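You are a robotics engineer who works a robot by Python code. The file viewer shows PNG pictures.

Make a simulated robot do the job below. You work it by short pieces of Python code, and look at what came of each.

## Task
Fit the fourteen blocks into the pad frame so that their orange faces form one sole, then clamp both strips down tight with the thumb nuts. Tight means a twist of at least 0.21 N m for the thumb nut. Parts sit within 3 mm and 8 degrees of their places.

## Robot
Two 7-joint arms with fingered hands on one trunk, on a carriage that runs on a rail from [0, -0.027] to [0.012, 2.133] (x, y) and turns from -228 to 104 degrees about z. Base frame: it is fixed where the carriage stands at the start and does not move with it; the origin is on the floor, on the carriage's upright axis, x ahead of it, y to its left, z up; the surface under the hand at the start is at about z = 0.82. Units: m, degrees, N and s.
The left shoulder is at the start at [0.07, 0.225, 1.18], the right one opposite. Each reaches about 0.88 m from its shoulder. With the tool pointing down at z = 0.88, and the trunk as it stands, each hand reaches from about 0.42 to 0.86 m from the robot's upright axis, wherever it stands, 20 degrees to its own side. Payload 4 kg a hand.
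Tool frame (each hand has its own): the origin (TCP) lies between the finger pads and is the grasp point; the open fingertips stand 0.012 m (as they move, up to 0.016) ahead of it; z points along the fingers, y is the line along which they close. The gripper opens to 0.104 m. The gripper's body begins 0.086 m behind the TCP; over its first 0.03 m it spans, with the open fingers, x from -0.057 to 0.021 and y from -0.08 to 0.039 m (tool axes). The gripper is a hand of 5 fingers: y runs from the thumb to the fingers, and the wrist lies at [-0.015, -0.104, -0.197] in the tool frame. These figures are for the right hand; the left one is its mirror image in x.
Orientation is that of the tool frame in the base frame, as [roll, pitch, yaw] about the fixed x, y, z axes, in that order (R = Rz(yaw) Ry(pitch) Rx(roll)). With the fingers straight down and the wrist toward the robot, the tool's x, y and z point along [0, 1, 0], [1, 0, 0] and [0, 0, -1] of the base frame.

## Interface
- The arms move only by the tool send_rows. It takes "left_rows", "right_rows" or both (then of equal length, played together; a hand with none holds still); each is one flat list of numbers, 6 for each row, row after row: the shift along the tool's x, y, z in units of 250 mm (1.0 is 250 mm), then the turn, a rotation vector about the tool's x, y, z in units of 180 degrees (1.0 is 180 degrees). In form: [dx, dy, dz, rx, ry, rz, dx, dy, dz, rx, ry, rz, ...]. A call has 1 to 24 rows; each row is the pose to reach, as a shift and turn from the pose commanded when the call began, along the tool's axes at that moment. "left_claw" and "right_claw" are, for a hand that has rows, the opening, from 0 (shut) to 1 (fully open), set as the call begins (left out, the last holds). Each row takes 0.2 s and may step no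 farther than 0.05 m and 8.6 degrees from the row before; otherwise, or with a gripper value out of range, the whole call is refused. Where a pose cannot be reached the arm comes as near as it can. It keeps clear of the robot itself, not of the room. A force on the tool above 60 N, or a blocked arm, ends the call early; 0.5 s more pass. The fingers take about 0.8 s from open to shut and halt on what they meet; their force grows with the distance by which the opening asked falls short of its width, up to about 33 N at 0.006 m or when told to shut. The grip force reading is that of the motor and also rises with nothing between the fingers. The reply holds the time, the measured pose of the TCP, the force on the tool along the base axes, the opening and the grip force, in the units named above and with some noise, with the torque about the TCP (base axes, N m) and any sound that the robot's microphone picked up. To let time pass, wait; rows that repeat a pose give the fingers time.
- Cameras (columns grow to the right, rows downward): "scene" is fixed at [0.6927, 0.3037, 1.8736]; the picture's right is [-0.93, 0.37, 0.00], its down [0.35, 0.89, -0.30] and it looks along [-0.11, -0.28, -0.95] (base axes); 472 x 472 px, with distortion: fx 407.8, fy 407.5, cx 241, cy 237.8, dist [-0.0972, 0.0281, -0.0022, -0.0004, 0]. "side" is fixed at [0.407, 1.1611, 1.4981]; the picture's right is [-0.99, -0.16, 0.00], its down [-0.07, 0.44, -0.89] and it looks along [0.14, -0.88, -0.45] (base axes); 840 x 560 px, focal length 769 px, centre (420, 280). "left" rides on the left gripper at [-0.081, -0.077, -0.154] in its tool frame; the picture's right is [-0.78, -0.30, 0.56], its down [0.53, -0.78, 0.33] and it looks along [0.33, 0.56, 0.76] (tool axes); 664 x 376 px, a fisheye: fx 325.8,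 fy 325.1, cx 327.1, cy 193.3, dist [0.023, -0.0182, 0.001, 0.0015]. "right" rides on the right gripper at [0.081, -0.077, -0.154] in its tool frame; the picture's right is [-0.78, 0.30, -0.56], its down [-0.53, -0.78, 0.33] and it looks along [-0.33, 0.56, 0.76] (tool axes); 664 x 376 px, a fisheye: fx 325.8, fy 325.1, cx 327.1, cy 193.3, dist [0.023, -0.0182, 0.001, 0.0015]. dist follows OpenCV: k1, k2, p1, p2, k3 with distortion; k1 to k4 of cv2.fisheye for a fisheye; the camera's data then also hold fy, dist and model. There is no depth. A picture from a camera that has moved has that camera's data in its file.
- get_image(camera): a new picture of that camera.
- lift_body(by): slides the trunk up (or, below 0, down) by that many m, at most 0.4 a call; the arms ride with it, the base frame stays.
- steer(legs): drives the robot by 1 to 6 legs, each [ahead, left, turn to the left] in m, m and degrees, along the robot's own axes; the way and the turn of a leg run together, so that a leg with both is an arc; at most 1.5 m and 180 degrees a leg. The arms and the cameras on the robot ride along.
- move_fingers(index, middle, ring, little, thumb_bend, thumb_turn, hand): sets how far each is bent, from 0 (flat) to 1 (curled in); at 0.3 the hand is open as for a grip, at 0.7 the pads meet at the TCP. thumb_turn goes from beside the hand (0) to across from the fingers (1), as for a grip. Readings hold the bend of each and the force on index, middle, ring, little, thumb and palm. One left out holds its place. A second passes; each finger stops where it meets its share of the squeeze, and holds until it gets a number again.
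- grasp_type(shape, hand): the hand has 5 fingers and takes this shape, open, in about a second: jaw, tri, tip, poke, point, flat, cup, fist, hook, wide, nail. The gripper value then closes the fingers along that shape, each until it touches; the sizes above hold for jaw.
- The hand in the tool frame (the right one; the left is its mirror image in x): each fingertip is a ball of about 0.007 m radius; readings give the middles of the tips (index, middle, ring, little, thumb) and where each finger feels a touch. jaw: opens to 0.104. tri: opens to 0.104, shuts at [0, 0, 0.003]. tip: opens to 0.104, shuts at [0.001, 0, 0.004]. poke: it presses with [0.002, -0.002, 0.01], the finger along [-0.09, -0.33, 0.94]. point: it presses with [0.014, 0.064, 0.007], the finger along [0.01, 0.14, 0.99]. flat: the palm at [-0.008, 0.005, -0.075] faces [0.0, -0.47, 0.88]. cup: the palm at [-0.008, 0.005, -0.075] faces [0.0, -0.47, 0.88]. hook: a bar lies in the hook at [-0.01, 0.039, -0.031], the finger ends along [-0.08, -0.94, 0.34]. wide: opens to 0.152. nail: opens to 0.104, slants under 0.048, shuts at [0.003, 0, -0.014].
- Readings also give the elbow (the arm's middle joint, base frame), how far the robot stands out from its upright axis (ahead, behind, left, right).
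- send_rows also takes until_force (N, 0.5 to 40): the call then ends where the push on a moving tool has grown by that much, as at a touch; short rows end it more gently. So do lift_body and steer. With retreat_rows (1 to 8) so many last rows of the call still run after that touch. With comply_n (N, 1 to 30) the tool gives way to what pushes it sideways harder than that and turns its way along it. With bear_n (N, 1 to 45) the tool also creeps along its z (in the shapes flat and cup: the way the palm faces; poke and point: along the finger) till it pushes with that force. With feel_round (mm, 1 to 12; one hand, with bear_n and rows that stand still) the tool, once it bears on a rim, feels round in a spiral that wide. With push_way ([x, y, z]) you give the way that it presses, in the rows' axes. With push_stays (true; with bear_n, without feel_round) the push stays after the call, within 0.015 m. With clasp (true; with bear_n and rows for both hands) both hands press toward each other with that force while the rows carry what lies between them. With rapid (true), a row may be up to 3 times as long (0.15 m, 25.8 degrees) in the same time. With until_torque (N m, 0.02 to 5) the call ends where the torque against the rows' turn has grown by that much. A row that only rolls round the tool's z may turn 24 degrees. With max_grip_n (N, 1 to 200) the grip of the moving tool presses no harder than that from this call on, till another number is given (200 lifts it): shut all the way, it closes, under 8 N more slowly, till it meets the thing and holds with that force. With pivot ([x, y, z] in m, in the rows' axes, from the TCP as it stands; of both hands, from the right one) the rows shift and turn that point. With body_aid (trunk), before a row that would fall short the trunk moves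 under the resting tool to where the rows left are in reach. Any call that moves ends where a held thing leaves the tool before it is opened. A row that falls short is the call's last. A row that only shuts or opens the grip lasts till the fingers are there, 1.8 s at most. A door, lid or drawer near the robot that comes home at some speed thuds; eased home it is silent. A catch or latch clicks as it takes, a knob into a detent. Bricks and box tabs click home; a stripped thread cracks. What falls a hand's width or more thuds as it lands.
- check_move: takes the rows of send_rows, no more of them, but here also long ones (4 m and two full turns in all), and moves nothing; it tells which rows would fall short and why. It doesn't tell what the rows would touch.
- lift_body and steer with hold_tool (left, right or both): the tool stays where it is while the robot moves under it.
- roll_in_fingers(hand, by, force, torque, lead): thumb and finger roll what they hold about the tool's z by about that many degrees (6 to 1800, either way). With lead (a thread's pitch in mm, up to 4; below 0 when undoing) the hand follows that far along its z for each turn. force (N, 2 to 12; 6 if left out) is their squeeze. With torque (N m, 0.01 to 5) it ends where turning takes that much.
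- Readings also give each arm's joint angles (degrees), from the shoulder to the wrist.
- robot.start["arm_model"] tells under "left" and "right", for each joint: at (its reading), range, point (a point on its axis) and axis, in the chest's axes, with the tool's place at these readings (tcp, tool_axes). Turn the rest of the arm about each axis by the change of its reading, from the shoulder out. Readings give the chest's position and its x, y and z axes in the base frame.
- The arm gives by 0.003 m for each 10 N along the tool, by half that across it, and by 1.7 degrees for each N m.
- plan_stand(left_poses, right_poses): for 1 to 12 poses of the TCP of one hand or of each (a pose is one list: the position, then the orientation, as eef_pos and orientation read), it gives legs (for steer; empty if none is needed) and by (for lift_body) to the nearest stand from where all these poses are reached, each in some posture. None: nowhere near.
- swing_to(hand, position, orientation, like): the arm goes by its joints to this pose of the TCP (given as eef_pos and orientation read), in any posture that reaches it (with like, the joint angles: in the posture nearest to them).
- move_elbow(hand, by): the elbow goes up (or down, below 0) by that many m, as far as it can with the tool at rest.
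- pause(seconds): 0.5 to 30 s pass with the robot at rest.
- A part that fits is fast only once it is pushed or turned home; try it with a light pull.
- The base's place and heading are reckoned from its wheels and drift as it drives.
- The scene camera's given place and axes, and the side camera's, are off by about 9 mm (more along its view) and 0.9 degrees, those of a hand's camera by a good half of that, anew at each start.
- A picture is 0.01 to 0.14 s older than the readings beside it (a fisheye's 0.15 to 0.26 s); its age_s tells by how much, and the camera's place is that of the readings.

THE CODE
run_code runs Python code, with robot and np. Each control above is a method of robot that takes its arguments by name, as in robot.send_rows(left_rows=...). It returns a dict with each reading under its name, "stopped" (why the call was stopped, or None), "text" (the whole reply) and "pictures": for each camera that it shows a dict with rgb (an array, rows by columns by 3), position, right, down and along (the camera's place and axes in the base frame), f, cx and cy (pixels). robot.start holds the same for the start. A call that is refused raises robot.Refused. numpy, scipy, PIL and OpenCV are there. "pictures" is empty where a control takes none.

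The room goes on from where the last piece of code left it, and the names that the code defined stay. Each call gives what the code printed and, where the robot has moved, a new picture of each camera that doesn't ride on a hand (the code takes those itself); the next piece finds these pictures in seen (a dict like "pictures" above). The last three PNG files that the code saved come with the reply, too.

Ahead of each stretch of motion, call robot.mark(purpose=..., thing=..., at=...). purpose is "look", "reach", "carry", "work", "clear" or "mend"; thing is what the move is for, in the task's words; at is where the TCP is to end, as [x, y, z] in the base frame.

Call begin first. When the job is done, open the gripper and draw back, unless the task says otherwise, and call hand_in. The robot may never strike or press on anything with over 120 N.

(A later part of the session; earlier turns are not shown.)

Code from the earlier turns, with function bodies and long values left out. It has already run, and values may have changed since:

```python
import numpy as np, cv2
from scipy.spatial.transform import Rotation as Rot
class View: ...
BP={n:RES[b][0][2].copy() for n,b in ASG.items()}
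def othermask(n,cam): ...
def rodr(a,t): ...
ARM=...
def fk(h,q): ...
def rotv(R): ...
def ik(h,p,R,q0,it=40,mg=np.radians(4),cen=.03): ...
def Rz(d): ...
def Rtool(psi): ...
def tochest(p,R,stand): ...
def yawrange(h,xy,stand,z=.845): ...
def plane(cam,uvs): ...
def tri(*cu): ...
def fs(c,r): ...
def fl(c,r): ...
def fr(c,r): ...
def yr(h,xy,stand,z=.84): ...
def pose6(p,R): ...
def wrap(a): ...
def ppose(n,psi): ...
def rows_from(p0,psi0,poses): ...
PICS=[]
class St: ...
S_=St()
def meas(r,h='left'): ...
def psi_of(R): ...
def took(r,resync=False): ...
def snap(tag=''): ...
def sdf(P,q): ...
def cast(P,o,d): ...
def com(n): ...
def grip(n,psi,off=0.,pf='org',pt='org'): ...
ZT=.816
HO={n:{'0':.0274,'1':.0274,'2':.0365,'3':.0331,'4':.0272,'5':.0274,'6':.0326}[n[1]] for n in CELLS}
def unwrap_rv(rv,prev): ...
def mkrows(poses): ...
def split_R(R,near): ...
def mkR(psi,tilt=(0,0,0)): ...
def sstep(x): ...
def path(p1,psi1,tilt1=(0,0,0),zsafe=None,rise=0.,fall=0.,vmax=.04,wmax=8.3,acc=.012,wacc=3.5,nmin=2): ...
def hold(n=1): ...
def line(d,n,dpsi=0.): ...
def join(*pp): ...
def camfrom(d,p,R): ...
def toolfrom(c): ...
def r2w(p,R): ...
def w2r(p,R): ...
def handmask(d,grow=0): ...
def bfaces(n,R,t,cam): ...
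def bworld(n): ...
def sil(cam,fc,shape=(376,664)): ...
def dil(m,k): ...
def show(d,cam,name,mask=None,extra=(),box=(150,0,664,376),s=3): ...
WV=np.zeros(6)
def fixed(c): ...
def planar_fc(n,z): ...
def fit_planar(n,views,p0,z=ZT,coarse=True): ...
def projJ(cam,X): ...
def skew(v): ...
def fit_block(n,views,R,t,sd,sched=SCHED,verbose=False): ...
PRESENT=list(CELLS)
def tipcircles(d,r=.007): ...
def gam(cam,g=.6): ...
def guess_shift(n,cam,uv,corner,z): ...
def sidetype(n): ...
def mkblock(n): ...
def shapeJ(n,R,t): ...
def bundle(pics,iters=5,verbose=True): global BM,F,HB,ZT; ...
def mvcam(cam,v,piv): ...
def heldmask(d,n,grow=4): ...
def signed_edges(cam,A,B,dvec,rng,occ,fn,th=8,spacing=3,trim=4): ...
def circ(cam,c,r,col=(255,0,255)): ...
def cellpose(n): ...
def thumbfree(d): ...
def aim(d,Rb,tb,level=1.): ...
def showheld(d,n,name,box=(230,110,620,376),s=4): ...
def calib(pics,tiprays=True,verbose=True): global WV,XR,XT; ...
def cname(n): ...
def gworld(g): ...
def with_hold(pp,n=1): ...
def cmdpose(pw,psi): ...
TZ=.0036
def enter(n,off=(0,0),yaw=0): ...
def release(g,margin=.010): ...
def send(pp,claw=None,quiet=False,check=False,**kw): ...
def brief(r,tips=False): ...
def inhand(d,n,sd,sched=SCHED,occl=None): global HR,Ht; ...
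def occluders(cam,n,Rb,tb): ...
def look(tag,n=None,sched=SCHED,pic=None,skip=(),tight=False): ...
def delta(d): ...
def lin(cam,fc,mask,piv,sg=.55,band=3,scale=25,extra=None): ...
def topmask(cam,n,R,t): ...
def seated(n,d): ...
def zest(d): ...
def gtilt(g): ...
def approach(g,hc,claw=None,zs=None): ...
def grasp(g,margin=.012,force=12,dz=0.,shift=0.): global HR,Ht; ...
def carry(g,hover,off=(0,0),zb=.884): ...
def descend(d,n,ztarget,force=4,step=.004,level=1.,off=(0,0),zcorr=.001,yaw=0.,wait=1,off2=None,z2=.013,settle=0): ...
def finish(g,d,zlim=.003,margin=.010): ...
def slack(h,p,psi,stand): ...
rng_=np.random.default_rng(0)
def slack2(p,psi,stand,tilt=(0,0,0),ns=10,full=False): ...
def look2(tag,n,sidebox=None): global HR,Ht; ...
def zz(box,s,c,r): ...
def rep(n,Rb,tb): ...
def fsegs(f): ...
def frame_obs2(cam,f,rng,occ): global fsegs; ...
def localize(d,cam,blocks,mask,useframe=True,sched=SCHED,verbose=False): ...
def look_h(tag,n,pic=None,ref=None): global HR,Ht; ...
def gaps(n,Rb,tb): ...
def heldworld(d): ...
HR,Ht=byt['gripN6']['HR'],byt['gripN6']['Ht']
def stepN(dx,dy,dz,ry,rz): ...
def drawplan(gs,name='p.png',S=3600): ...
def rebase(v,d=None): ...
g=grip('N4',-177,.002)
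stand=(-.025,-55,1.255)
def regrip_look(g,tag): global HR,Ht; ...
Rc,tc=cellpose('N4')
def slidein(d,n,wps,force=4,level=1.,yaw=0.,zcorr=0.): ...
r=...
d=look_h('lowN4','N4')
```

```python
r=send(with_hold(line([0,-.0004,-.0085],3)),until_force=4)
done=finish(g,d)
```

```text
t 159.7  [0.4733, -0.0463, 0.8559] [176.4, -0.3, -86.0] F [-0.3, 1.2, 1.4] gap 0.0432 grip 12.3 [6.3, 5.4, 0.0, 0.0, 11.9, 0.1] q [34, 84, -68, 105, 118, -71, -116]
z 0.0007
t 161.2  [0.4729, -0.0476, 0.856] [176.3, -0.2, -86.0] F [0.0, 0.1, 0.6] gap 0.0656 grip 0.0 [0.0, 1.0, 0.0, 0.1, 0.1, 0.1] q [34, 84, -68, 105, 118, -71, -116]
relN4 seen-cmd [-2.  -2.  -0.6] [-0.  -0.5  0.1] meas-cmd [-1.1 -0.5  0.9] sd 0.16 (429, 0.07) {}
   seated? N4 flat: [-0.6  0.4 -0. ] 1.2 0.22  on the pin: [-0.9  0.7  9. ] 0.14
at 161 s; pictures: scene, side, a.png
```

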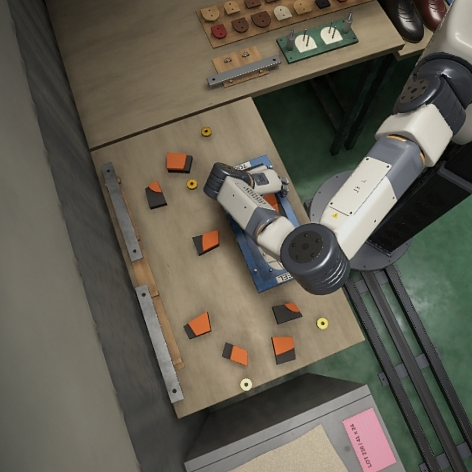

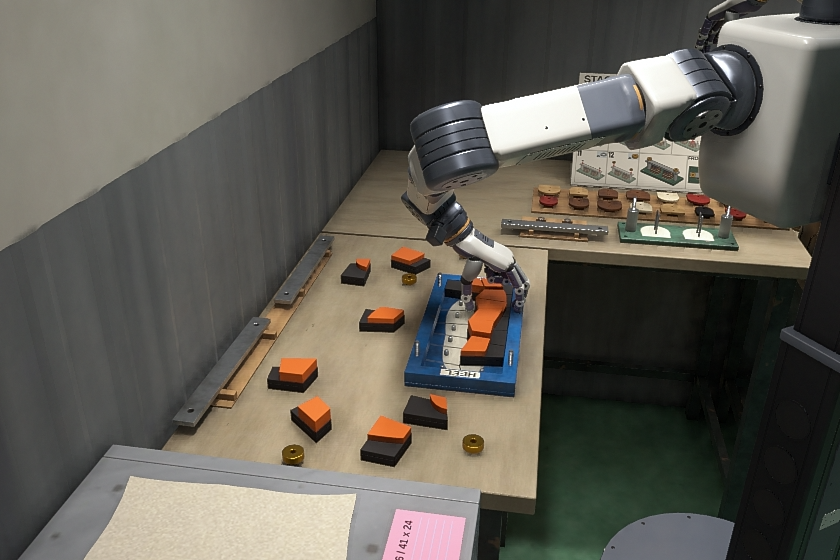

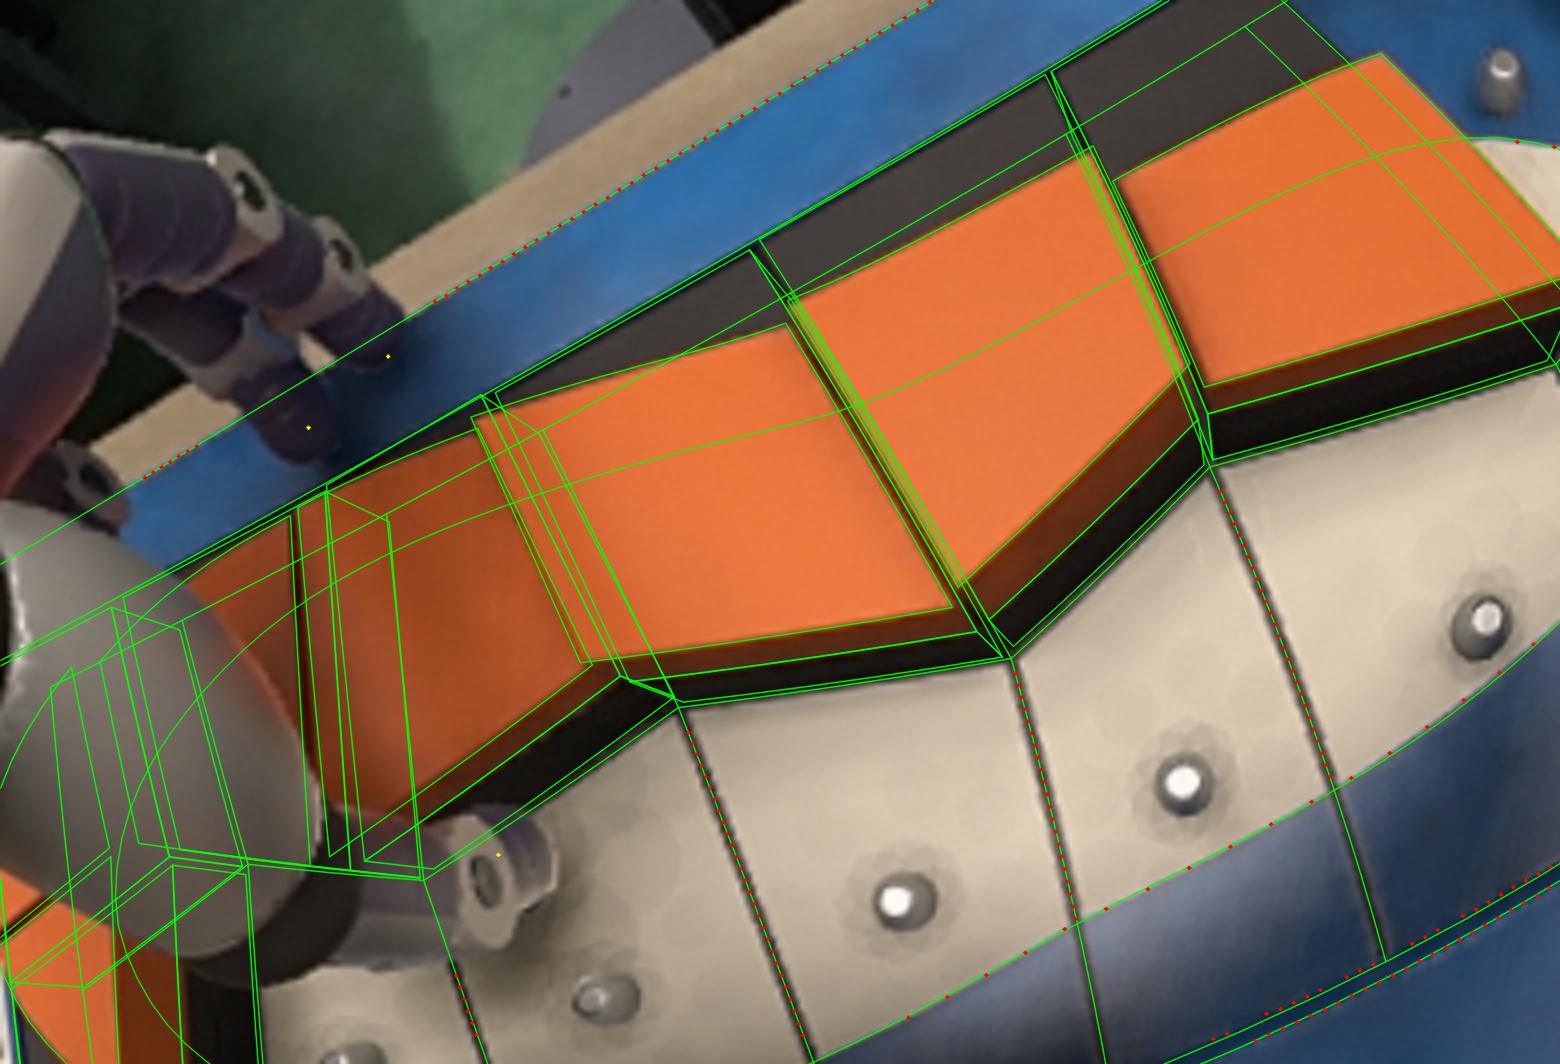

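```python
g=grip('F5',-18,.000); g['tx']=-2.; g['near']=-18; print(g['ang'],g['w'],HO['F5'])
xy,a=gworld(g); Rc,tc=cellpose('F5')
print(slack2(np.r_[xy,.848],a,stand,gtilt(g),full=True),slack2(np.r_[tc[:2]+g['c'],.866],-18,stand,gtilt(g),full=True),slack2(np.r_[tc[:2]+g['c'],.918],-18,stand,gtilt(g),full=True))
ok=approach(g,.0256,claw=(g['wmax']+.018)/.104); print(ok)
d=PICS[-1]; show(d,d['loc'],'a.png',s=3)
```

```text
[-8, 2, -2] 0.04259999999999732 0.02845060383380513
((30, 4), array([ 30.,  99., -80., 114.,  11., -37., 110.])) ((9, 4), array([ 33.,  87., -80., 135.,  10., -70., 112.])) ((-1, 0), None)
t 166.6  [0.6556, 0.0012, 0.8706] [177.5, -0.1, 71.9] F [0.3, 0.5, 0.2] gap 0.0609 grip 0.1 [0.0, 0.1, 0.0, 0.0, 0.0, 0.0] q [-48, 129, -32, 117, 164, 40, -5]
preF5 seen-cmd [-0.6  1.   0.7] [ 0.1 -0.4  0.3] meas-cmd [0.2 0.4 1.4] sd 0.41 (158, 0.16) {}
   block moved mm [-0.1  0. ] deg 0.1 [0.12]
True
at 167 s; pictures: scene, side, a.png
```

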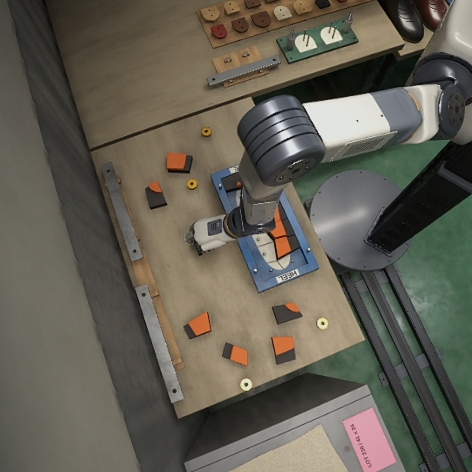

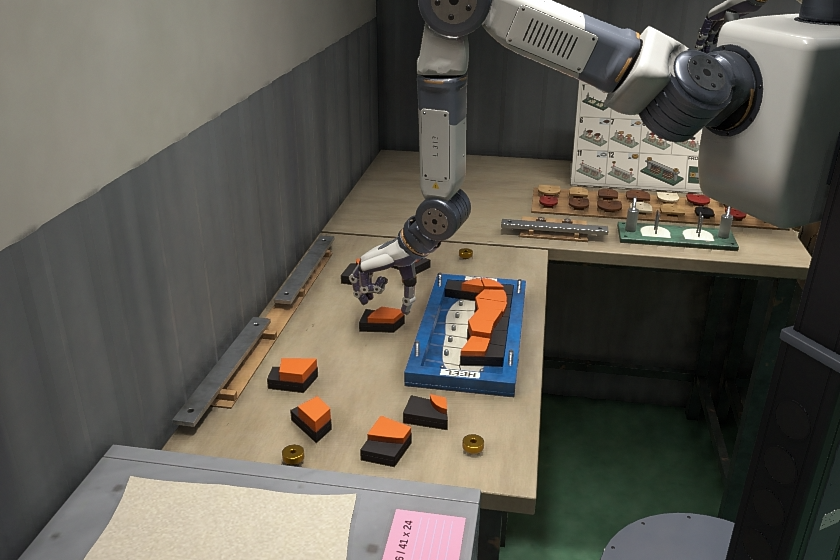

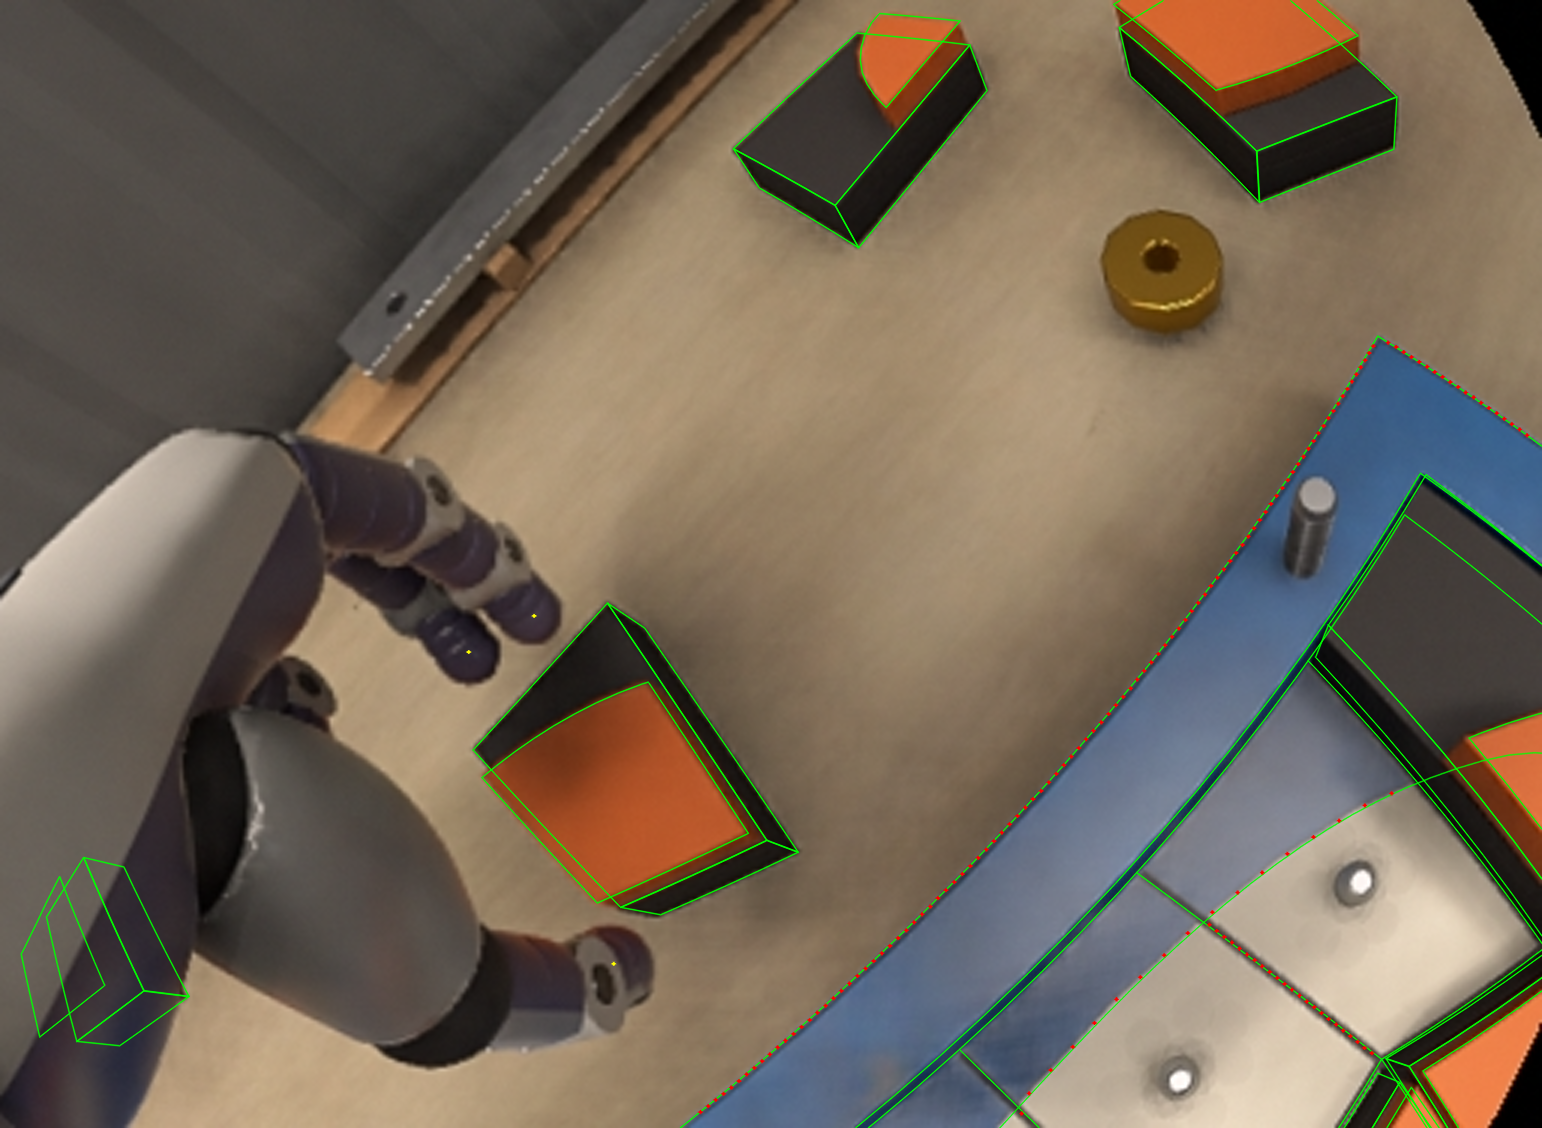

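```python
print(np.degrees(ARM['left']['rg']).round().tolist()); print(S_.r['chest position'],S_.r['left_elbow'])
def follow(q0,wps,stand,n=8,verbose=True):
    "wps: (p,psi,tilt) in the robot's frame; my own IK along straight lines"
    q=np.radians(q0); rg=ARM['left']['rg']; p,psi=S_.p,S_.psi
    for p1,psi1,t1 in wps:
        em=0; mm=99
        for t in np.linspace(0,1,n+1)[1:]:
            q,e=ik('left',*tochest(p+(np.array(p1)-p)*t,mkR(psi+(psi1-psi)*t,t1),stand),q,it=16); em=max(em,e); m=np.degrees(np.minimum(q-rg[:,0],rg[:,1]-q)); mm=min(mm,m.min())
        p,psi=np.array(p1),psi1
        print('  ',np.round(p,3),psi,'q',np.degrees(q).round(),'err %.1f'%(em*1000),'margin %.0f'%mm)
    return q
q0=S_.r['left_joint angles']; Z=(0,0,0)
for cz in (1.256,1.326,1.36):
    print(cz); follow(q0,[((.656,0,.918),-18,Z),((.53,-.09,.918),-18,Z),((.53,-.09,.866),-18,Z),((.53,-.09,.9),-18,Z),((.755,-.177,.9),-95,Z),((.755,-.177,.835),-95,Z),((.755,-.177,.91),-95,Z),((.475,.14,.91),0,Z),((.475,.14,.855),0,Z)],(-.025,-55,cz))
```

```text
[[-66.0, 170.0], [-23.0, 147.0], [-147.0, 147.0], [2.0, 144.0], [-164.0, 164.0], [-115.0, 115.0], [-172.0, 172.0]]
[-0.0012, -0.0255, 1.2563] [0.5397, 0.068, 1.3809]
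1.256
   [0.656 0.    0.918] -18 q [-42. 140. -39. 120. 157.  34.   7.] err 0.0 margin 4
   [ 0.53  -0.09   0.918] -18 q [-47. 143. -30. 137. 160.  51.   6.] err 47.9 margin 4
   [ 0.53  -0.09   0.866] -18 q [-60. 143. -23. 131. 160.  55.  10.] err 47.7 margin 4
   [ 0.53 -0.09  0.9 ] -18 q [-52. 143. -27. 136. 160.  53.   8.] err 47.6 margin 4
   [ 0.755 -0.177  0.9  ] -95 q [-62. 114.  21.  75. 160. -33. -80.] err 36.5 margin 4
   [ 0.755 -0.177  0.835] -95 q [-62. 114.  17.  81. 160. -22. -81.] err 76.6 margin 4
   [ 0.755 -0.177  0.91 ] -95 q [-62. 114.  22.  74. 160. -34. -80.] err 70.4 margin 4
   [0.475 0.14  0.91 ] 0 q [-19. 119. -80. 140. 148.  61.  -2.] err 26.2 margin 4
   [0.475 0.14  0.855] 0 q [-14. 107. -80. 138. 156.  67. -14.] err 22.4 margin 4
1.326
   [0.656 0.    0.918] -18 q [-57. 134. -29. 113. 160.  39.   6.] err 8.4 margin 4
   [ 0.53  -0.09   0.918] -18 q [-62. 143. -22. 129. 160.  53.  10.] err 49.1 margin 4
   [ 0.53  -0.09   0.866] -18 q [-62. 114. -11. 124. 160.  51. -19.] err 66.2 margin 4
   [ 0.53 -0.09  0.9 ] -18 q [-62. 136. -19. 128. 160.  52.   4.] err 63.9 margin 4
   [ 0.755 -0.177  0.9  ] -95 q [-62. 130.  -7.  75.  52.  30.  47.] err 87.7 margin 4
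   [ 0.755 -0.177  0.835] -95 q [-62. 125.  -2.  80.  52.  21.  39.] err 129.5 margin 4
   [ 0.755 -0.177  0.91 ] -95 q [-62. 132.  -9.  76.  51.  32.  49.] err 125.6 margin 4
   [0.475 0.14  0.91 ] 0 q [  24.  105. -112.  136.  -23.  -63.  155.] err 29.7 margin 4
   [0.475 0.14  0.855] 0 q [  1.  94. -92. 127. -23. -67. 161.] err 0.0 margin 9
1.36
   [0.656 0.    0.918] -18 q [-62. 127. -23. 109. 160.  39.   0.] err 22.6 margin 4
   [ 0.53  -0.09   0.918] -18 q [-62. 127. -16. 126. 160.  52.  -6.] err 59.6 margin 4
   [ 0.53  -0.09   0.866] -18 q [-62. 112. -12. 123. 160.  53. -21.] err 86.7 margin 4
   [ 0.53 -0.09  0.9 ] -18 q [-62. 114. -11. 124. 160.  51. -19.] err 84.5 margin 4
   [ 0.755 -0.177  0.9  ] -95 q [-62. 119.   6.  79.  25.  20.  60.] err 102.5 margin 4
   [ 0.755 -0.177  0.835] -95 q [-62. 128.  -2.  85.  53.  18.  40.] err 154.1 margin 4
   [ 0.755 -0.177  0.91 ] -95 q [-62. 128.  -5.  76.  54.  26.  41.] err 144.1 margin 4
   [0.475 0.14  0.91 ] 0 q [-44. -11.  51. 131.  20. -56.  12.] err 59.0 margin 4
   [0.475 0.14  0.855] 0 q [-46.  -8.  44. 122.  15. -46.  18.] err 0.0 margin 12
at 167 s; pictures: none, as the robot has not moved
```

```python
def best_q(p,psi,stand,tilt=(0,0,0),ns=6):
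    best=(-1,None); rg=ARM['left']['rg']
    for k in range(ns):
        q0=np.radians([rng_.uniform(20,90),rng_.uniform(40,100),rng_.uniform(-110,-50),rng_.uniform(60,125),np.clip(20-psi*.55+rng_.uniform(-20,20),-100,150),rng_.uniform(-90,-40),np.clip(115+psi*1.25+rng_.uniform(-30,30),-160,160)])
        q,e=ik('left',*tochest(p,mkR(psi,tilt),stand),q0,it=20); m=np.degrees(np.minimum(q-rg[:,0],rg[:,1]-q)); s=min(m.min(),-np.degrees(q[5]))
        if e<.002 and s>best[0]: best=(int(s),q,'s' if s<m.min() else int(m.argmin())+1)
    return best
def tx_(b): return '  --  ' if b[1] is None else ('%d(%s)'%(b[0],b[2])).ljust(6)
jobs=[('F5',-18),('F5',-198),('N0',0),('N0',-90),('N0',-180),('F4',-174),('F4',6),('F3',0),('F3',-180),('F2',0),('F2',-180),('F1',-180),('F1',0),('F1',-90),('F0',-90),('F0',0),('F0',-180)]
stands=[(-.025,-55,1.326),(-.025,-40,1.256),(-.025,-40,1.32),(-.025,-28,1.256),(-.025,-15,1.256)]
print(stands)
for n,ps in jobs:
    a=np.degrees(BP[n][2])+ps; a=wrap(a+90)-90; Rc,tc=cellpose(n)
    print(n,str(ps).ljust(5),'pick %4.0f'%a,' | '.join(tx_(best_q(np.r_[BP[n][:2],.845],a,s,ns=4))+tx_(best_q(np.r_[tc[:2],.90],ps,s,ns=4)) for s in stands))
```

```text
[(-0.025, -55, 1.326), (-0.025, -40, 1.256), (-0.025, -40, 1.32), (-0.025, -28, 1.256), (-0.025, -15, 1.256)]
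F5 -18   pick  -18 34(s) 16(4)  | 39(4) 15(4)  | 41(s) 22(4)  | 46(4) 24(4)  | 55(s) 34(4) 
F5 -198  pick -198 10(7) 28(6)  | 12(6) 17(6)  | 5(7)  23(6)  |   --  14(6)  |   --  10(6) 
N0 0     pick  -95 37(4) 9(4)   | 31(4)   --   |   --  8(4)   |   --    --   |   --  9(4)  
N0 -90   pick -185   --  11(3)  |   --  22(5)  |   --  22(s)  |   --  25(4)  |   --  32(4) 
N0 -180  pick   85   --  28(7)  |   --  31(6)  |   --  38(6)  |   --  22(6)  |   --  23(6) 
F4 -174  pick  -26 53(s) 43(6)  | 57(s) 25(6)  | 54(s) 32(6)  | 46(2) 22(6)  | 25(2) 17(6) 
F4 6     pick -206   --  14(4)  |   --  13(4)  |   --  21(4)  |   --  22(4)  |   --  31(6) 
F3 0     pick    6 15(s) 13(4)  | 33(s) 10(4)  | 30(s) 17(4)  | 44(s) 17(4)  | 46(s) 26(4) 
F3 -180  pick -174   --  41(7)  |   --  25(6)  |   --  28(6)  |   --  21(6)  |   --  17(6) 
F2 0     pick  -37   --  12(4)  | 13(3) 8(4)   |   --  16(4)  | 27(s) 15(4)  | 45(s) 24(4) 
F2 -180  pick -217   --  35(7)  |   --  25(6)  |   --  29(6)  |   --  20(6)  |   --  17(6) 
F1 -180  pick  -97   --  29(7)  | 25(6) 25(6)  |   --  31(6)  | 15(5) 19(6)  | 40(6) 15(6) 
F1 0     pick   83 9(7)  13(4)  | 23(7) 7(4)   | 26(6) 15(4)  | 30(6) 13(4)  | 22(6) 21(4) 
F1 -90   pick   -7   --  15(3)  | 11(s) 31(4)  | 15(7) 23(s)  | 15(s) 36(4)  | 27(s) 44(4) 
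F0 -90   pick  -95   --  13(3)  | 20(3) 34(5)  | 13(1) 22(5)  | 22(5) 38(4)  | 46(5) 45(4) 
F0 0     pick   -5 4(3)  16(4)  | 24(4) 8(4)   | 29(7) 16(4)  | 25(4) 13(4)  | 30(4) 20(4) 
F0 -180  pick -185   --  22(7)  | 14(7) 25(6)  | 11(7) 31(6)  | 18(7) 17(6)  | 16(6) 15(6)
at 167 s; pictures: none, as the robot has not moved
```

```python
def chest_fk(q,stand):
    x,R,P,A=fk('left',q); y,hd,z=stand; Rc=Rz(hd); o=np.array([0,y,z]); return Rc@x+o,Rc@R,P@Rc.T+o
stand=(-.025,-55,1.326); q0=np.radians(S_.r['left_joint angles'])
for zt in (.94,.90):
  for seed in ([25,95,-75,108,15,-40,108],[40,85,-80,108,15,-50,108]):
    q1,e=ik('left',*tochest(np.r_[S_.p[:2],zt],S_.R,stand),np.radians(seed),it=20,cen=0.); print(np.degrees(q1).round(),e)
    for t in np.linspace(0,1,9):
        x,R,P=chest_fk(q0+(q1-q0)*t,stand); print('   ',x.round(3),'tilt %.0f'%np.degrees(np.arccos(-R[2,2])),'psi %.0f'%psi_of(R),'elbow',P[3].round(2),'wrist',P[5].round(2))
```

```text
[ 26. 102. -74. 116.  14. -38. 109.] 2.3551386880256624e-16
    [0.655 0.003 0.94 ] tilt 2 psi -18 elbow [0.54 0.07 1.45] wrist [0.55 0.05 1.13]
    [ 0.629 -0.017  0.951] tilt 11 psi -21 elbow [0.53 0.1  1.46] wrist [0.56 0.07 1.15]
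    [ 0.599 -0.021  0.957] tilt 20 psi -25 elbow [0.52 0.14 1.47] wrist [0.56 0.08 1.16]
    [ 0.572 -0.011  0.957] tilt 25 psi -28 elbow [0.51 0.17 1.46] wrist [0.56 0.09 1.16]
    [0.555 0.006 0.949] tilt 27 psi -30 elbow [0.5  0.2  1.45] wrist [0.56 0.09 1.16]
    [0.555 0.022 0.938] tilt 26 psi -28 elbow [0.5  0.22 1.44] wrist [0.56 0.09 1.15]
    [0.574 0.031 0.928] tilt 21 psi -25 elbow [0.49 0.24 1.42] wrist [0.56 0.08 1.15]
    [0.609 0.025 0.926] tilt 11 psi -21 elbow [0.49 0.25 1.4 ] wrist [0.56 0.07 1.14]
    [0.655 0.001 0.94 ] tilt 2 psi -18 elbow [0.49 0.25 1.37] wrist [0.55 0.05 1.13]
[ 37. 101. -84. 116.  16. -39. 105.] 1.6653345369377348e-16
    [0.655 0.003 0.94 ] tilt 2 psi -18 elbow [0.54 0.07 1.45] wrist [0.55 0.05 1.13]
    [ 0.633 -0.013  0.954] tilt 11 psi -21 elbow [0.53 0.11 1.47] wrist [0.56 0.07 1.15]
    [ 0.605 -0.015  0.962] tilt 19 psi -24 elbow [0.52 0.14 1.47] wrist [0.57 0.08 1.16]
    [ 0.579 -0.004  0.962] tilt 24 psi -27 elbow [0.51 0.18 1.47] wrist [0.57 0.09 1.16]
    [0.561 0.012 0.954] tilt 26 psi -28 elbow [0.5  0.21 1.45] wrist [0.56 0.1  1.16]
    [0.559 0.027 0.941] tilt 25 psi -27 elbow [0.49 0.23 1.44] wrist [0.56 0.1  1.15]
    [0.576 0.034 0.929] tilt 20 psi -24 elbow [0.48 0.25 1.41] wrist [0.56 0.09 1.15]
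    [0.609 0.027 0.926] tilt 11 psi -21 elbow [0.48 0.26 1.39] wrist [0.56 0.07 1.14]
    [0.655 0.001 0.94 ] tilt 2 psi -18 elbow [0.49 0.26 1.36] wrist [0.55 0.05 1.13]
[ 24.  96. -77. 112.   8. -38. 114.] 2.0770370905276122e-16
    [0.655 0.003 0.94 ] tilt 2 psi -18 elbow [0.54 0.07 1.45] wrist [0.55 0.05 1.13]
    [ 0.631 -0.013  0.947] tilt 11 psi -21 elbow [0.53 0.11 1.46] wrist [0.56 0.07 1.14]
    [ 0.6   -0.013  0.949] tilt 20 psi -25 elbow [0.52 0.14 1.46] wrist [0.57 0.08 1.15]
    [0.572 0.    0.943] tilt 26 psi -27 elbow [0.51 0.17 1.45] wrist [0.57 0.1  1.15]
    [0.555 0.019 0.931] tilt 28 psi -28 elbow [0.51 0.2  1.44] wrist [0.56 0.1  1.14]
    [0.555 0.036 0.913] tilt 27 psi -27 elbow [0.5  0.22 1.42] wrist [0.56 0.1  1.13]
    [0.573 0.044 0.897] tilt 21 psi -23 elbow [0.5  0.24 1.39] wrist [0.56 0.09 1.12]
    [0.609 0.034 0.89 ] tilt 12 psi -20 elbow [0.5  0.24 1.37] wrist [0.56 0.07 1.1 ]
    [0.655 0.001 0.9  ] tilt 2 psi -18 elbow [0.5  0.24 1.34] wrist [0.55 0.05 1.09]
[ 34.  96. -86. 112.   8. -38. 112.] 2.3551386880256624e-16
    [0.655 0.003 0.94 ] tilt 2 psi -18 elbow [0.54 0.07 1.45] wrist [0.55 0.05 1.13]
    [ 0.634 -0.009  0.951] tilt 11 psi -21 elbow [0.53 0.11 1.46] wrist [0.56 0.07 1.15]
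    [ 0.606 -0.006  0.954] tilt 19 psi -24 elbow [0.52 0.15 1.46] wrist [0.57 0.09 1.15]
    [0.578 0.007 0.948] tilt 25 psi -26 elbow [0.51 0.18 1.46] wrist [0.57 0.1  1.15]
    [0.56  0.026 0.934] tilt 27 psi -27 elbow [0.5  0.21 1.44] wrist [0.57 0.11 1.14]
    [0.557 0.042 0.915] tilt 26 psi -26 elbow [0.5  0.23 1.42] wrist [0.56 0.11 1.13]
    [0.574 0.048 0.898] tilt 21 psi -23 elbow [0.49 0.25 1.39] wrist [0.56 0.1  1.12]
    [0.609 0.036 0.889] tilt 12 psi -20 elbow [0.49 0.25 1.36] wrist [0.56 0.08 1.1 ]
    [0.655 0.001 0.9  ] tilt 2 psi -18 elbow [0.5  0.25 1.34] wrist [0.55 0.05 1.09]
at 167 s; pictures: none, as the robot has not moved
```

```python
robot.mark(purpose='mend',thing='wrist posture for the '+cname('F5'),at=[float(x) for x in S_.p])
ppre,Rpre,psipre=S_.p.copy(),S_.R.copy(),S_.psi
r=took(robot.lift_body(by=.07)); brief(r); print(r['chest position'])
pt=np.r_[ppre[:2],.915]; qk,e=ik('left',*tochest(pt,Rpre,stand),np.radians([36,92,-82,112,12,-42,110]),it=20,cen=0.); print(np.degrees(qk).round())
eul=Rot.from_matrix(Rpre).as_euler('xyz',degrees=True)
r=took(robot.swing_to(hand='left',position=[float(x) for x in pt],orientation=[float(x) for x in eul],like=[float(x) for x in np.degrees(qk)])); brief(r); print(r['chest position'])
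S_.p,S_.R,S_.psi=pt.copy(),Rpre.copy(),psipre
print('meas-cmd',((meas(r)[0]-S_.p)*1000).round(1))
d=look('swungF5')
```

```text
t 168.1  [0.6557, 0.0039, 0.938] [177.6, -0.1, 71.9] F [0.3, 1.1, 0.4] gap 0.0609 grip 0.0 [0.0, 0.0, 0.0, 0.0, 0.0, 0.0] q [-48, 129, -32, 116, 164, 40, -5]
[0.0003, -0.0243, 1.3268]
[ 34.  98. -84. 114.  11. -38. 110.]
t 172.1  [0.6559, 0.0009, 0.9151] [178.1, 0.1, 71.6] F [0.3, 0.7, 0.8] gap 0.0609 grip 0.0 [0.1, 0.0, 0.0, 0.0, 0.0, 0.0] q [31, 98, -81, 114, 11, -38, 110]
[0.0008, -0.0238, 1.3252]
meas-cmd [0.5 0.1 0.1]
swungF5 seen-cmd [ 0.3 -1.4 -1.1] [ 0.1  0.1 -0. ] meas-cmd [0.5 0.1 0.1] sd 0.29 (151, 0.17) {}
at 172 s; pictures: scene, side
```

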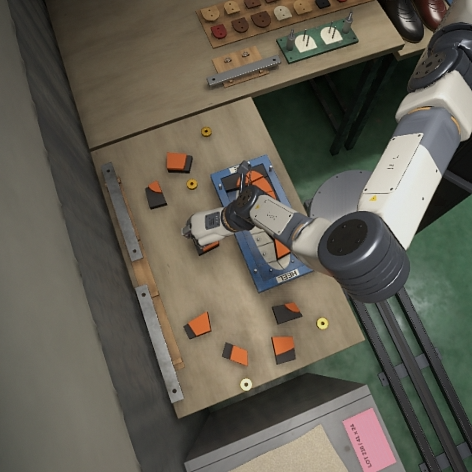

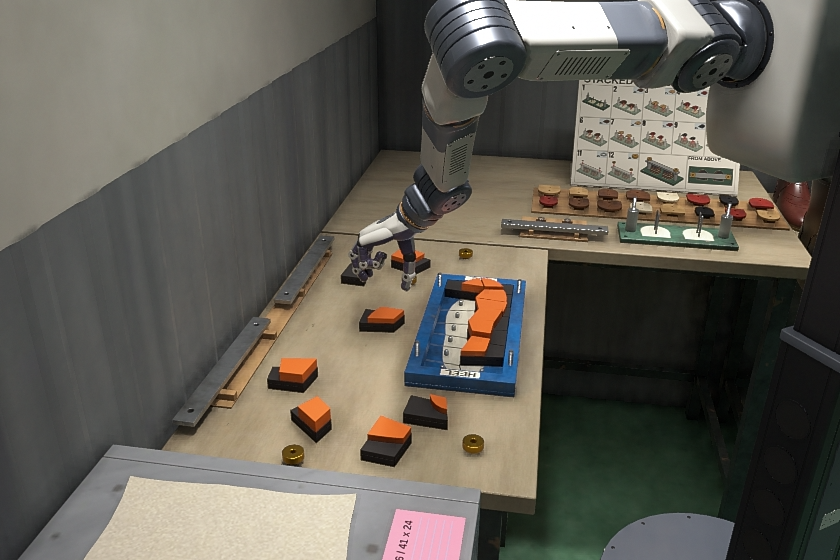

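```python
S_.off=np.array([.0003,.0005,.0005])
robot.mark(purpose='reach',thing=cname('F5'),at=[float(x) for x in np.r_[ppre[:2],.848]])
r=send(path(ppre+[0,.0005,0],psipre,gtilt(g)),check=True)
d=look('pre2F5',skip=['F5']); R,t,cost,sd=fit_block('F5',[(d['loc'],d['mask'])],*bworld('F5'),[.003,.003,.0002,.001,.001,.05]); print((t-bworld('F5')[1])*1000,cost)
def grasp(g,margin=.012,force=12,dz=0.,shift=0.):
    n=g['n']; xy,a=gworld(g); d=PICS[-1]; e=toolfrom(d['loc'])[0]-r2w(d['pc'],d['Rc'])[0]
    R=mkR(a,gtilt(g)); pw=np.r_[xy-.7*np.clip(e[:2],-.003,.003),ZT+g['hc']+dz]-R@[0,-shift,TZ]
    p,psi=cmdpose(pw,a)
    r=send(path(p,psi,gtilt(g),fall=.012,vmax=.005,acc=.003),claw=(g['wmax']+margin)/.104,until_force=4)
    if r['stopped'] and S_.p[2]-p[2]>.003: raise RuntimeError('touched early')
    r=send(hold(2),claw=0,max_grip_n=force)
    if r['left_finger forces'][4]<.7*force: r=send(hold(1),claw=0,max_grip_n=force)
    regrip_look(g,'grip'+n); print('   w',round(g['w'],4),'ball-touch z',[None if r['left_touch'][k] is None else round((r['left_touch'][k][2]-r['left_fingertips'][k][2])*1000,1) for k in (0,1,4)])
    return r['left_finger forces'][4]>.7*force and abs(r['left_finger_gap']+.005-g['w'])<.004
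```

```text
t 173.2  [0.6545, 0.0018, 0.87] [178.2, 0.1, 71.7] F [0.3, -0.2, 0.0] gap 0.0609 grip 0.1 [0.0, 0.1, 0.1, 0.1, 0.0, 0.0] q [29, 92, -84, 108, 4, -38, 117]
pre2F5 seen-cmd [ 0.6 -2.   3.9] [-0.1  0.3 -0.1] meas-cmd [-0.9  0.5  0.8] sd 0.42 (154, 0.18) {}
[-0.0304 -0.0511 -0.1029] [0.11]
at 173 s; pictures: scene, side
```

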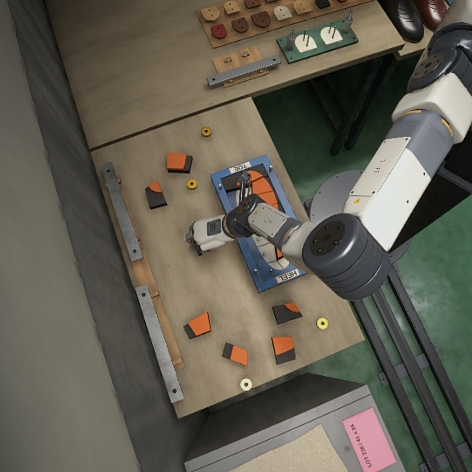

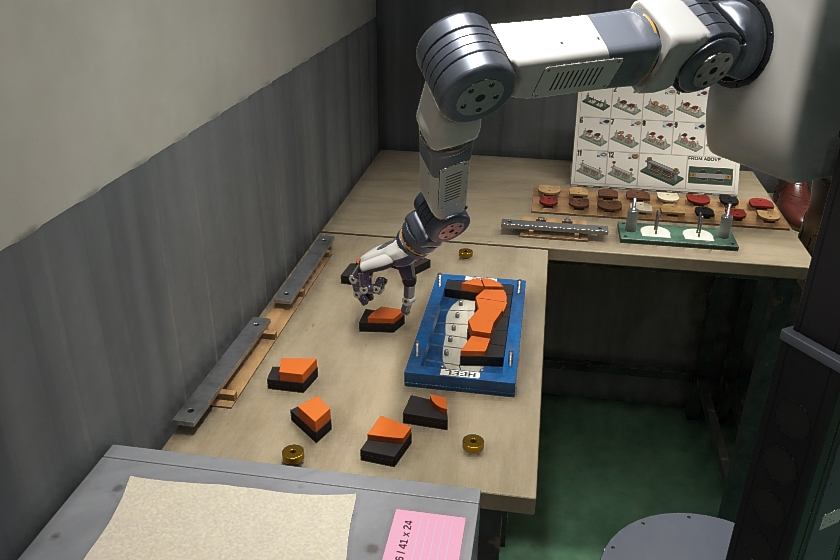

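```python
d=look('pre3F5',skip=['F5']); ez=(toolfrom(d['loc'])[0]-r2w(d['pc'],d['Rc'])[0])[2]
print(ez)
```

```text
pre3F5 seen-cmd [ 0.6 -2.   3.9] [-0.1  0.3 -0.1] meas-cmd [-0.9  0.5  0.8] sd 0.42 (154, 0.18) {}
0.003879027079184305
at 173 s; pictures: none, as the robot has not moved
```

```python
ok=grasp(g,margin=.011,dz=.0002); print(ok)
d=PICS[-1]; showheld(d,'F5','a.png')
```

```text
t 174.8  [0.6539, 0.0027, 0.8492] [178.0, 0.1, 71.7] F [-1.0, -0.4, 0.8] gap 0.0537 grip 0.0 [0.0, 1.0, 0.0, 0.0, 0.1, 0.1] q [28, 89, -85, 105, 0, -38, 120]
t 176.5  [0.6535, 0.0026, 0.8493] [178.2, 0.1, 71.6] F [0.2, -0.5, 2.6] gap 0.0371 grip 12.0 [6.3, 6.6, 0.1, 0.0, 11.3, 0.0] q [28, 89, -85, 105, 0, -38, 120]
gripF5 seen-cmd [-0.8 -1.8  0.2] [ 0.1  0.1 -0.3] meas-cmd [-1.3  0.4  0.7] sd 0.38 (282, 0.32) {}
   gripped: shift [-1.9  0.6  0.3] [-0.3  0.6  0.2] [0.08] in hand [ 1.4  8.2 29.5]
   balls [[11.1, -15.3, 25.6], [18.4, 1.6, 26.4], [-35.2, 10.5, 24.7]] touch [[7.9, -13.6, 24.7], [14.6, 3.8, 24.6], None, None, [-30.1, 8.1, 25.7]]
   w 0.0426 ball-touch z [0.7, 1.7, -0.8]
True
at 177 s; pictures: scene, side, a.png
```

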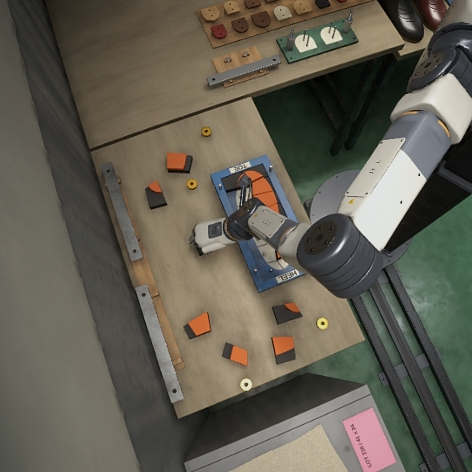

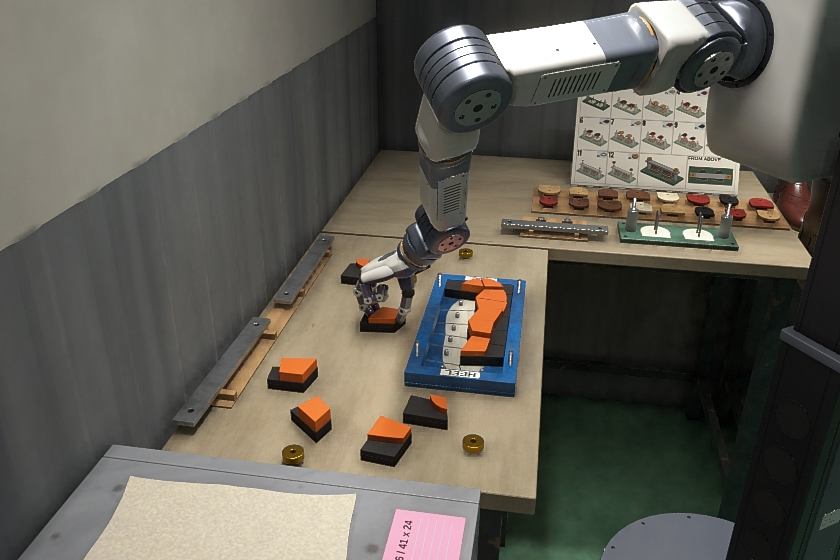

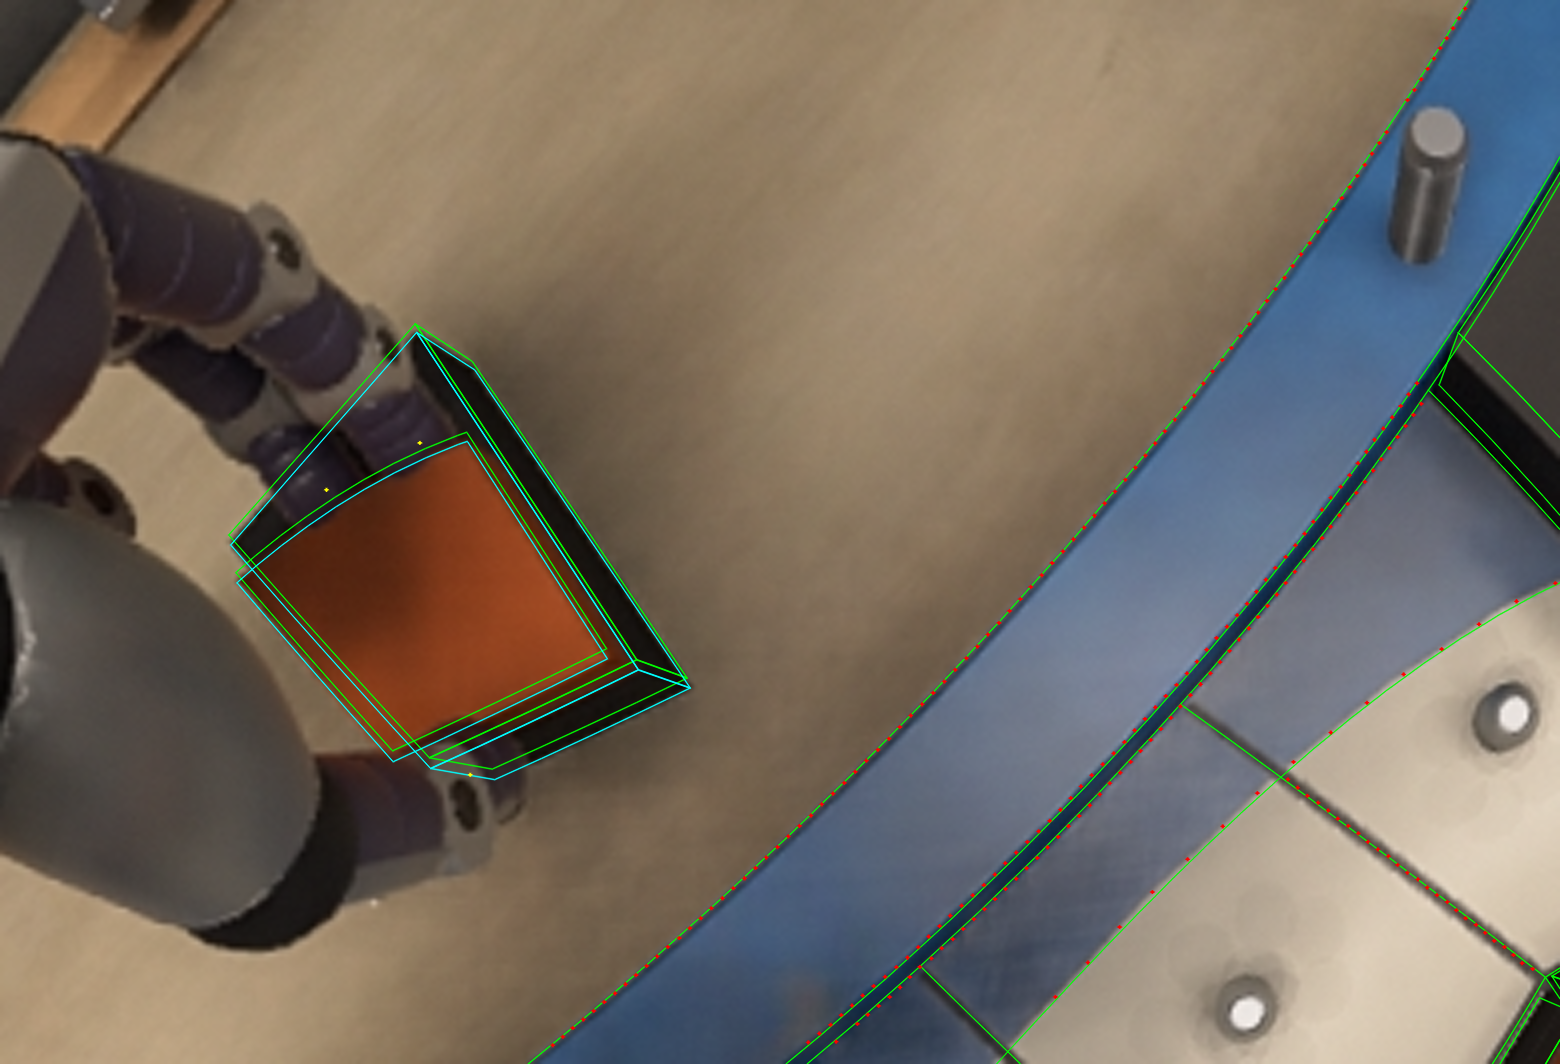

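```python
def carry(g,hover,off=(0,0),zb=.884,nh=2):
    n=g['n']; Rc,tc=cellpose(n); Rt=Rc@HR.T; pt=tc+np.r_[off,hover]-Rt@Ht
    p,R=w2r(pt,Rt); psi,tilt=split_R(R,g['psi']); robot.mark(purpose='carry',thing=cname(n),at=[float(x) for x in p-[0,0,hover]])
    pp=with_hold(path(p,psi,tilt,zsafe=zb-WV[2]+Ht[2]+.002,acc=.010),nh)
    r=send(pp,check=True)
    if n in PRESENT: PRESENT.remove(n)
    d=look_h('hov'+n,n); print(gaps(n,*heldworld(d))); return d
d=carry(g,.041,off=(.002,.0015)); showheld(d,'F5','a.png')
Rc,tc=cellpose('F5')
for ox in (-.001,-.0005,0,.002):
    for oy in (0,.0007,.0015): print(ox,oy,gaps('F5',Rc,tc+[ox,oy,0]))
```

```text
t 179.1  [0.5253, -0.0874, 0.8976] [177.9, -0.4, 71.7] F [-0.8, 0.2, -1.1] gap 0.0371 grip 11.8 [5.9, 5.4, 0.1, 0.0, 11.3, 0.0] q [31, 82, -83, 129, 5, -70, 115]
hovF5 seen-cmd [-0.1 -1.5 -0.6] [0.  0.3 0.1] meas-cmd [-1.2  0.8 -0.1] sd 0.18 (175, 0.12) {}
   block-cell mm [ 1.61 -0.   40.36] deg [-0.52  0.2   0.42] in hand [ 1.3  8.1 29.5] turned [-0.2 -0.5 -0.3] cost [0.15, 0.15]
{'wall': -0.5, 'F6': 1.9, 'N5': 2.9}
-0.001 0 {'wall': 2.2, 'F6': 1.8, 'N5': 0.5}
-0.001 0.0007 {'wall': 2.2, 'F6': 2.5, 'N5': 0.2}
-0.001 0.0015 {'wall': 2.3, 'F6': 3.3, 'N5': -0.1}
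-0.0005 0 {'wall': 1.7, 'F6': 1.9, 'N5': 0.9}
-0.0005 0.0007 {'wall': 1.7, 'F6': 2.6, 'N5': 0.7}
-0.0005 0.0015 {'wall': 1.8, 'F6': 3.4, 'N5': 0.4}
0 0 {'wall': 1.2, 'F6': 2.0, 'N5': 1.4}
0 0.0007 {'wall': 1.2, 'F6': 2.7, 'N5': 1.2}
0 0.0015 {'wall': 1.3, 'F6': 3.5, 'N5': 0.9}
0.002 0 {'wall': -0.8, 'F6': 2.2, 'N5': 3.3}
0.002 0.0007 {'wall': -0.8, 'F6': 2.9, 'N5': 3.0}
0.002 0.0015 {'wall': -0.7, 'F6': 3.7, 'N5': 2.7}
at 179 s; pictures: scene, side, a.png
```

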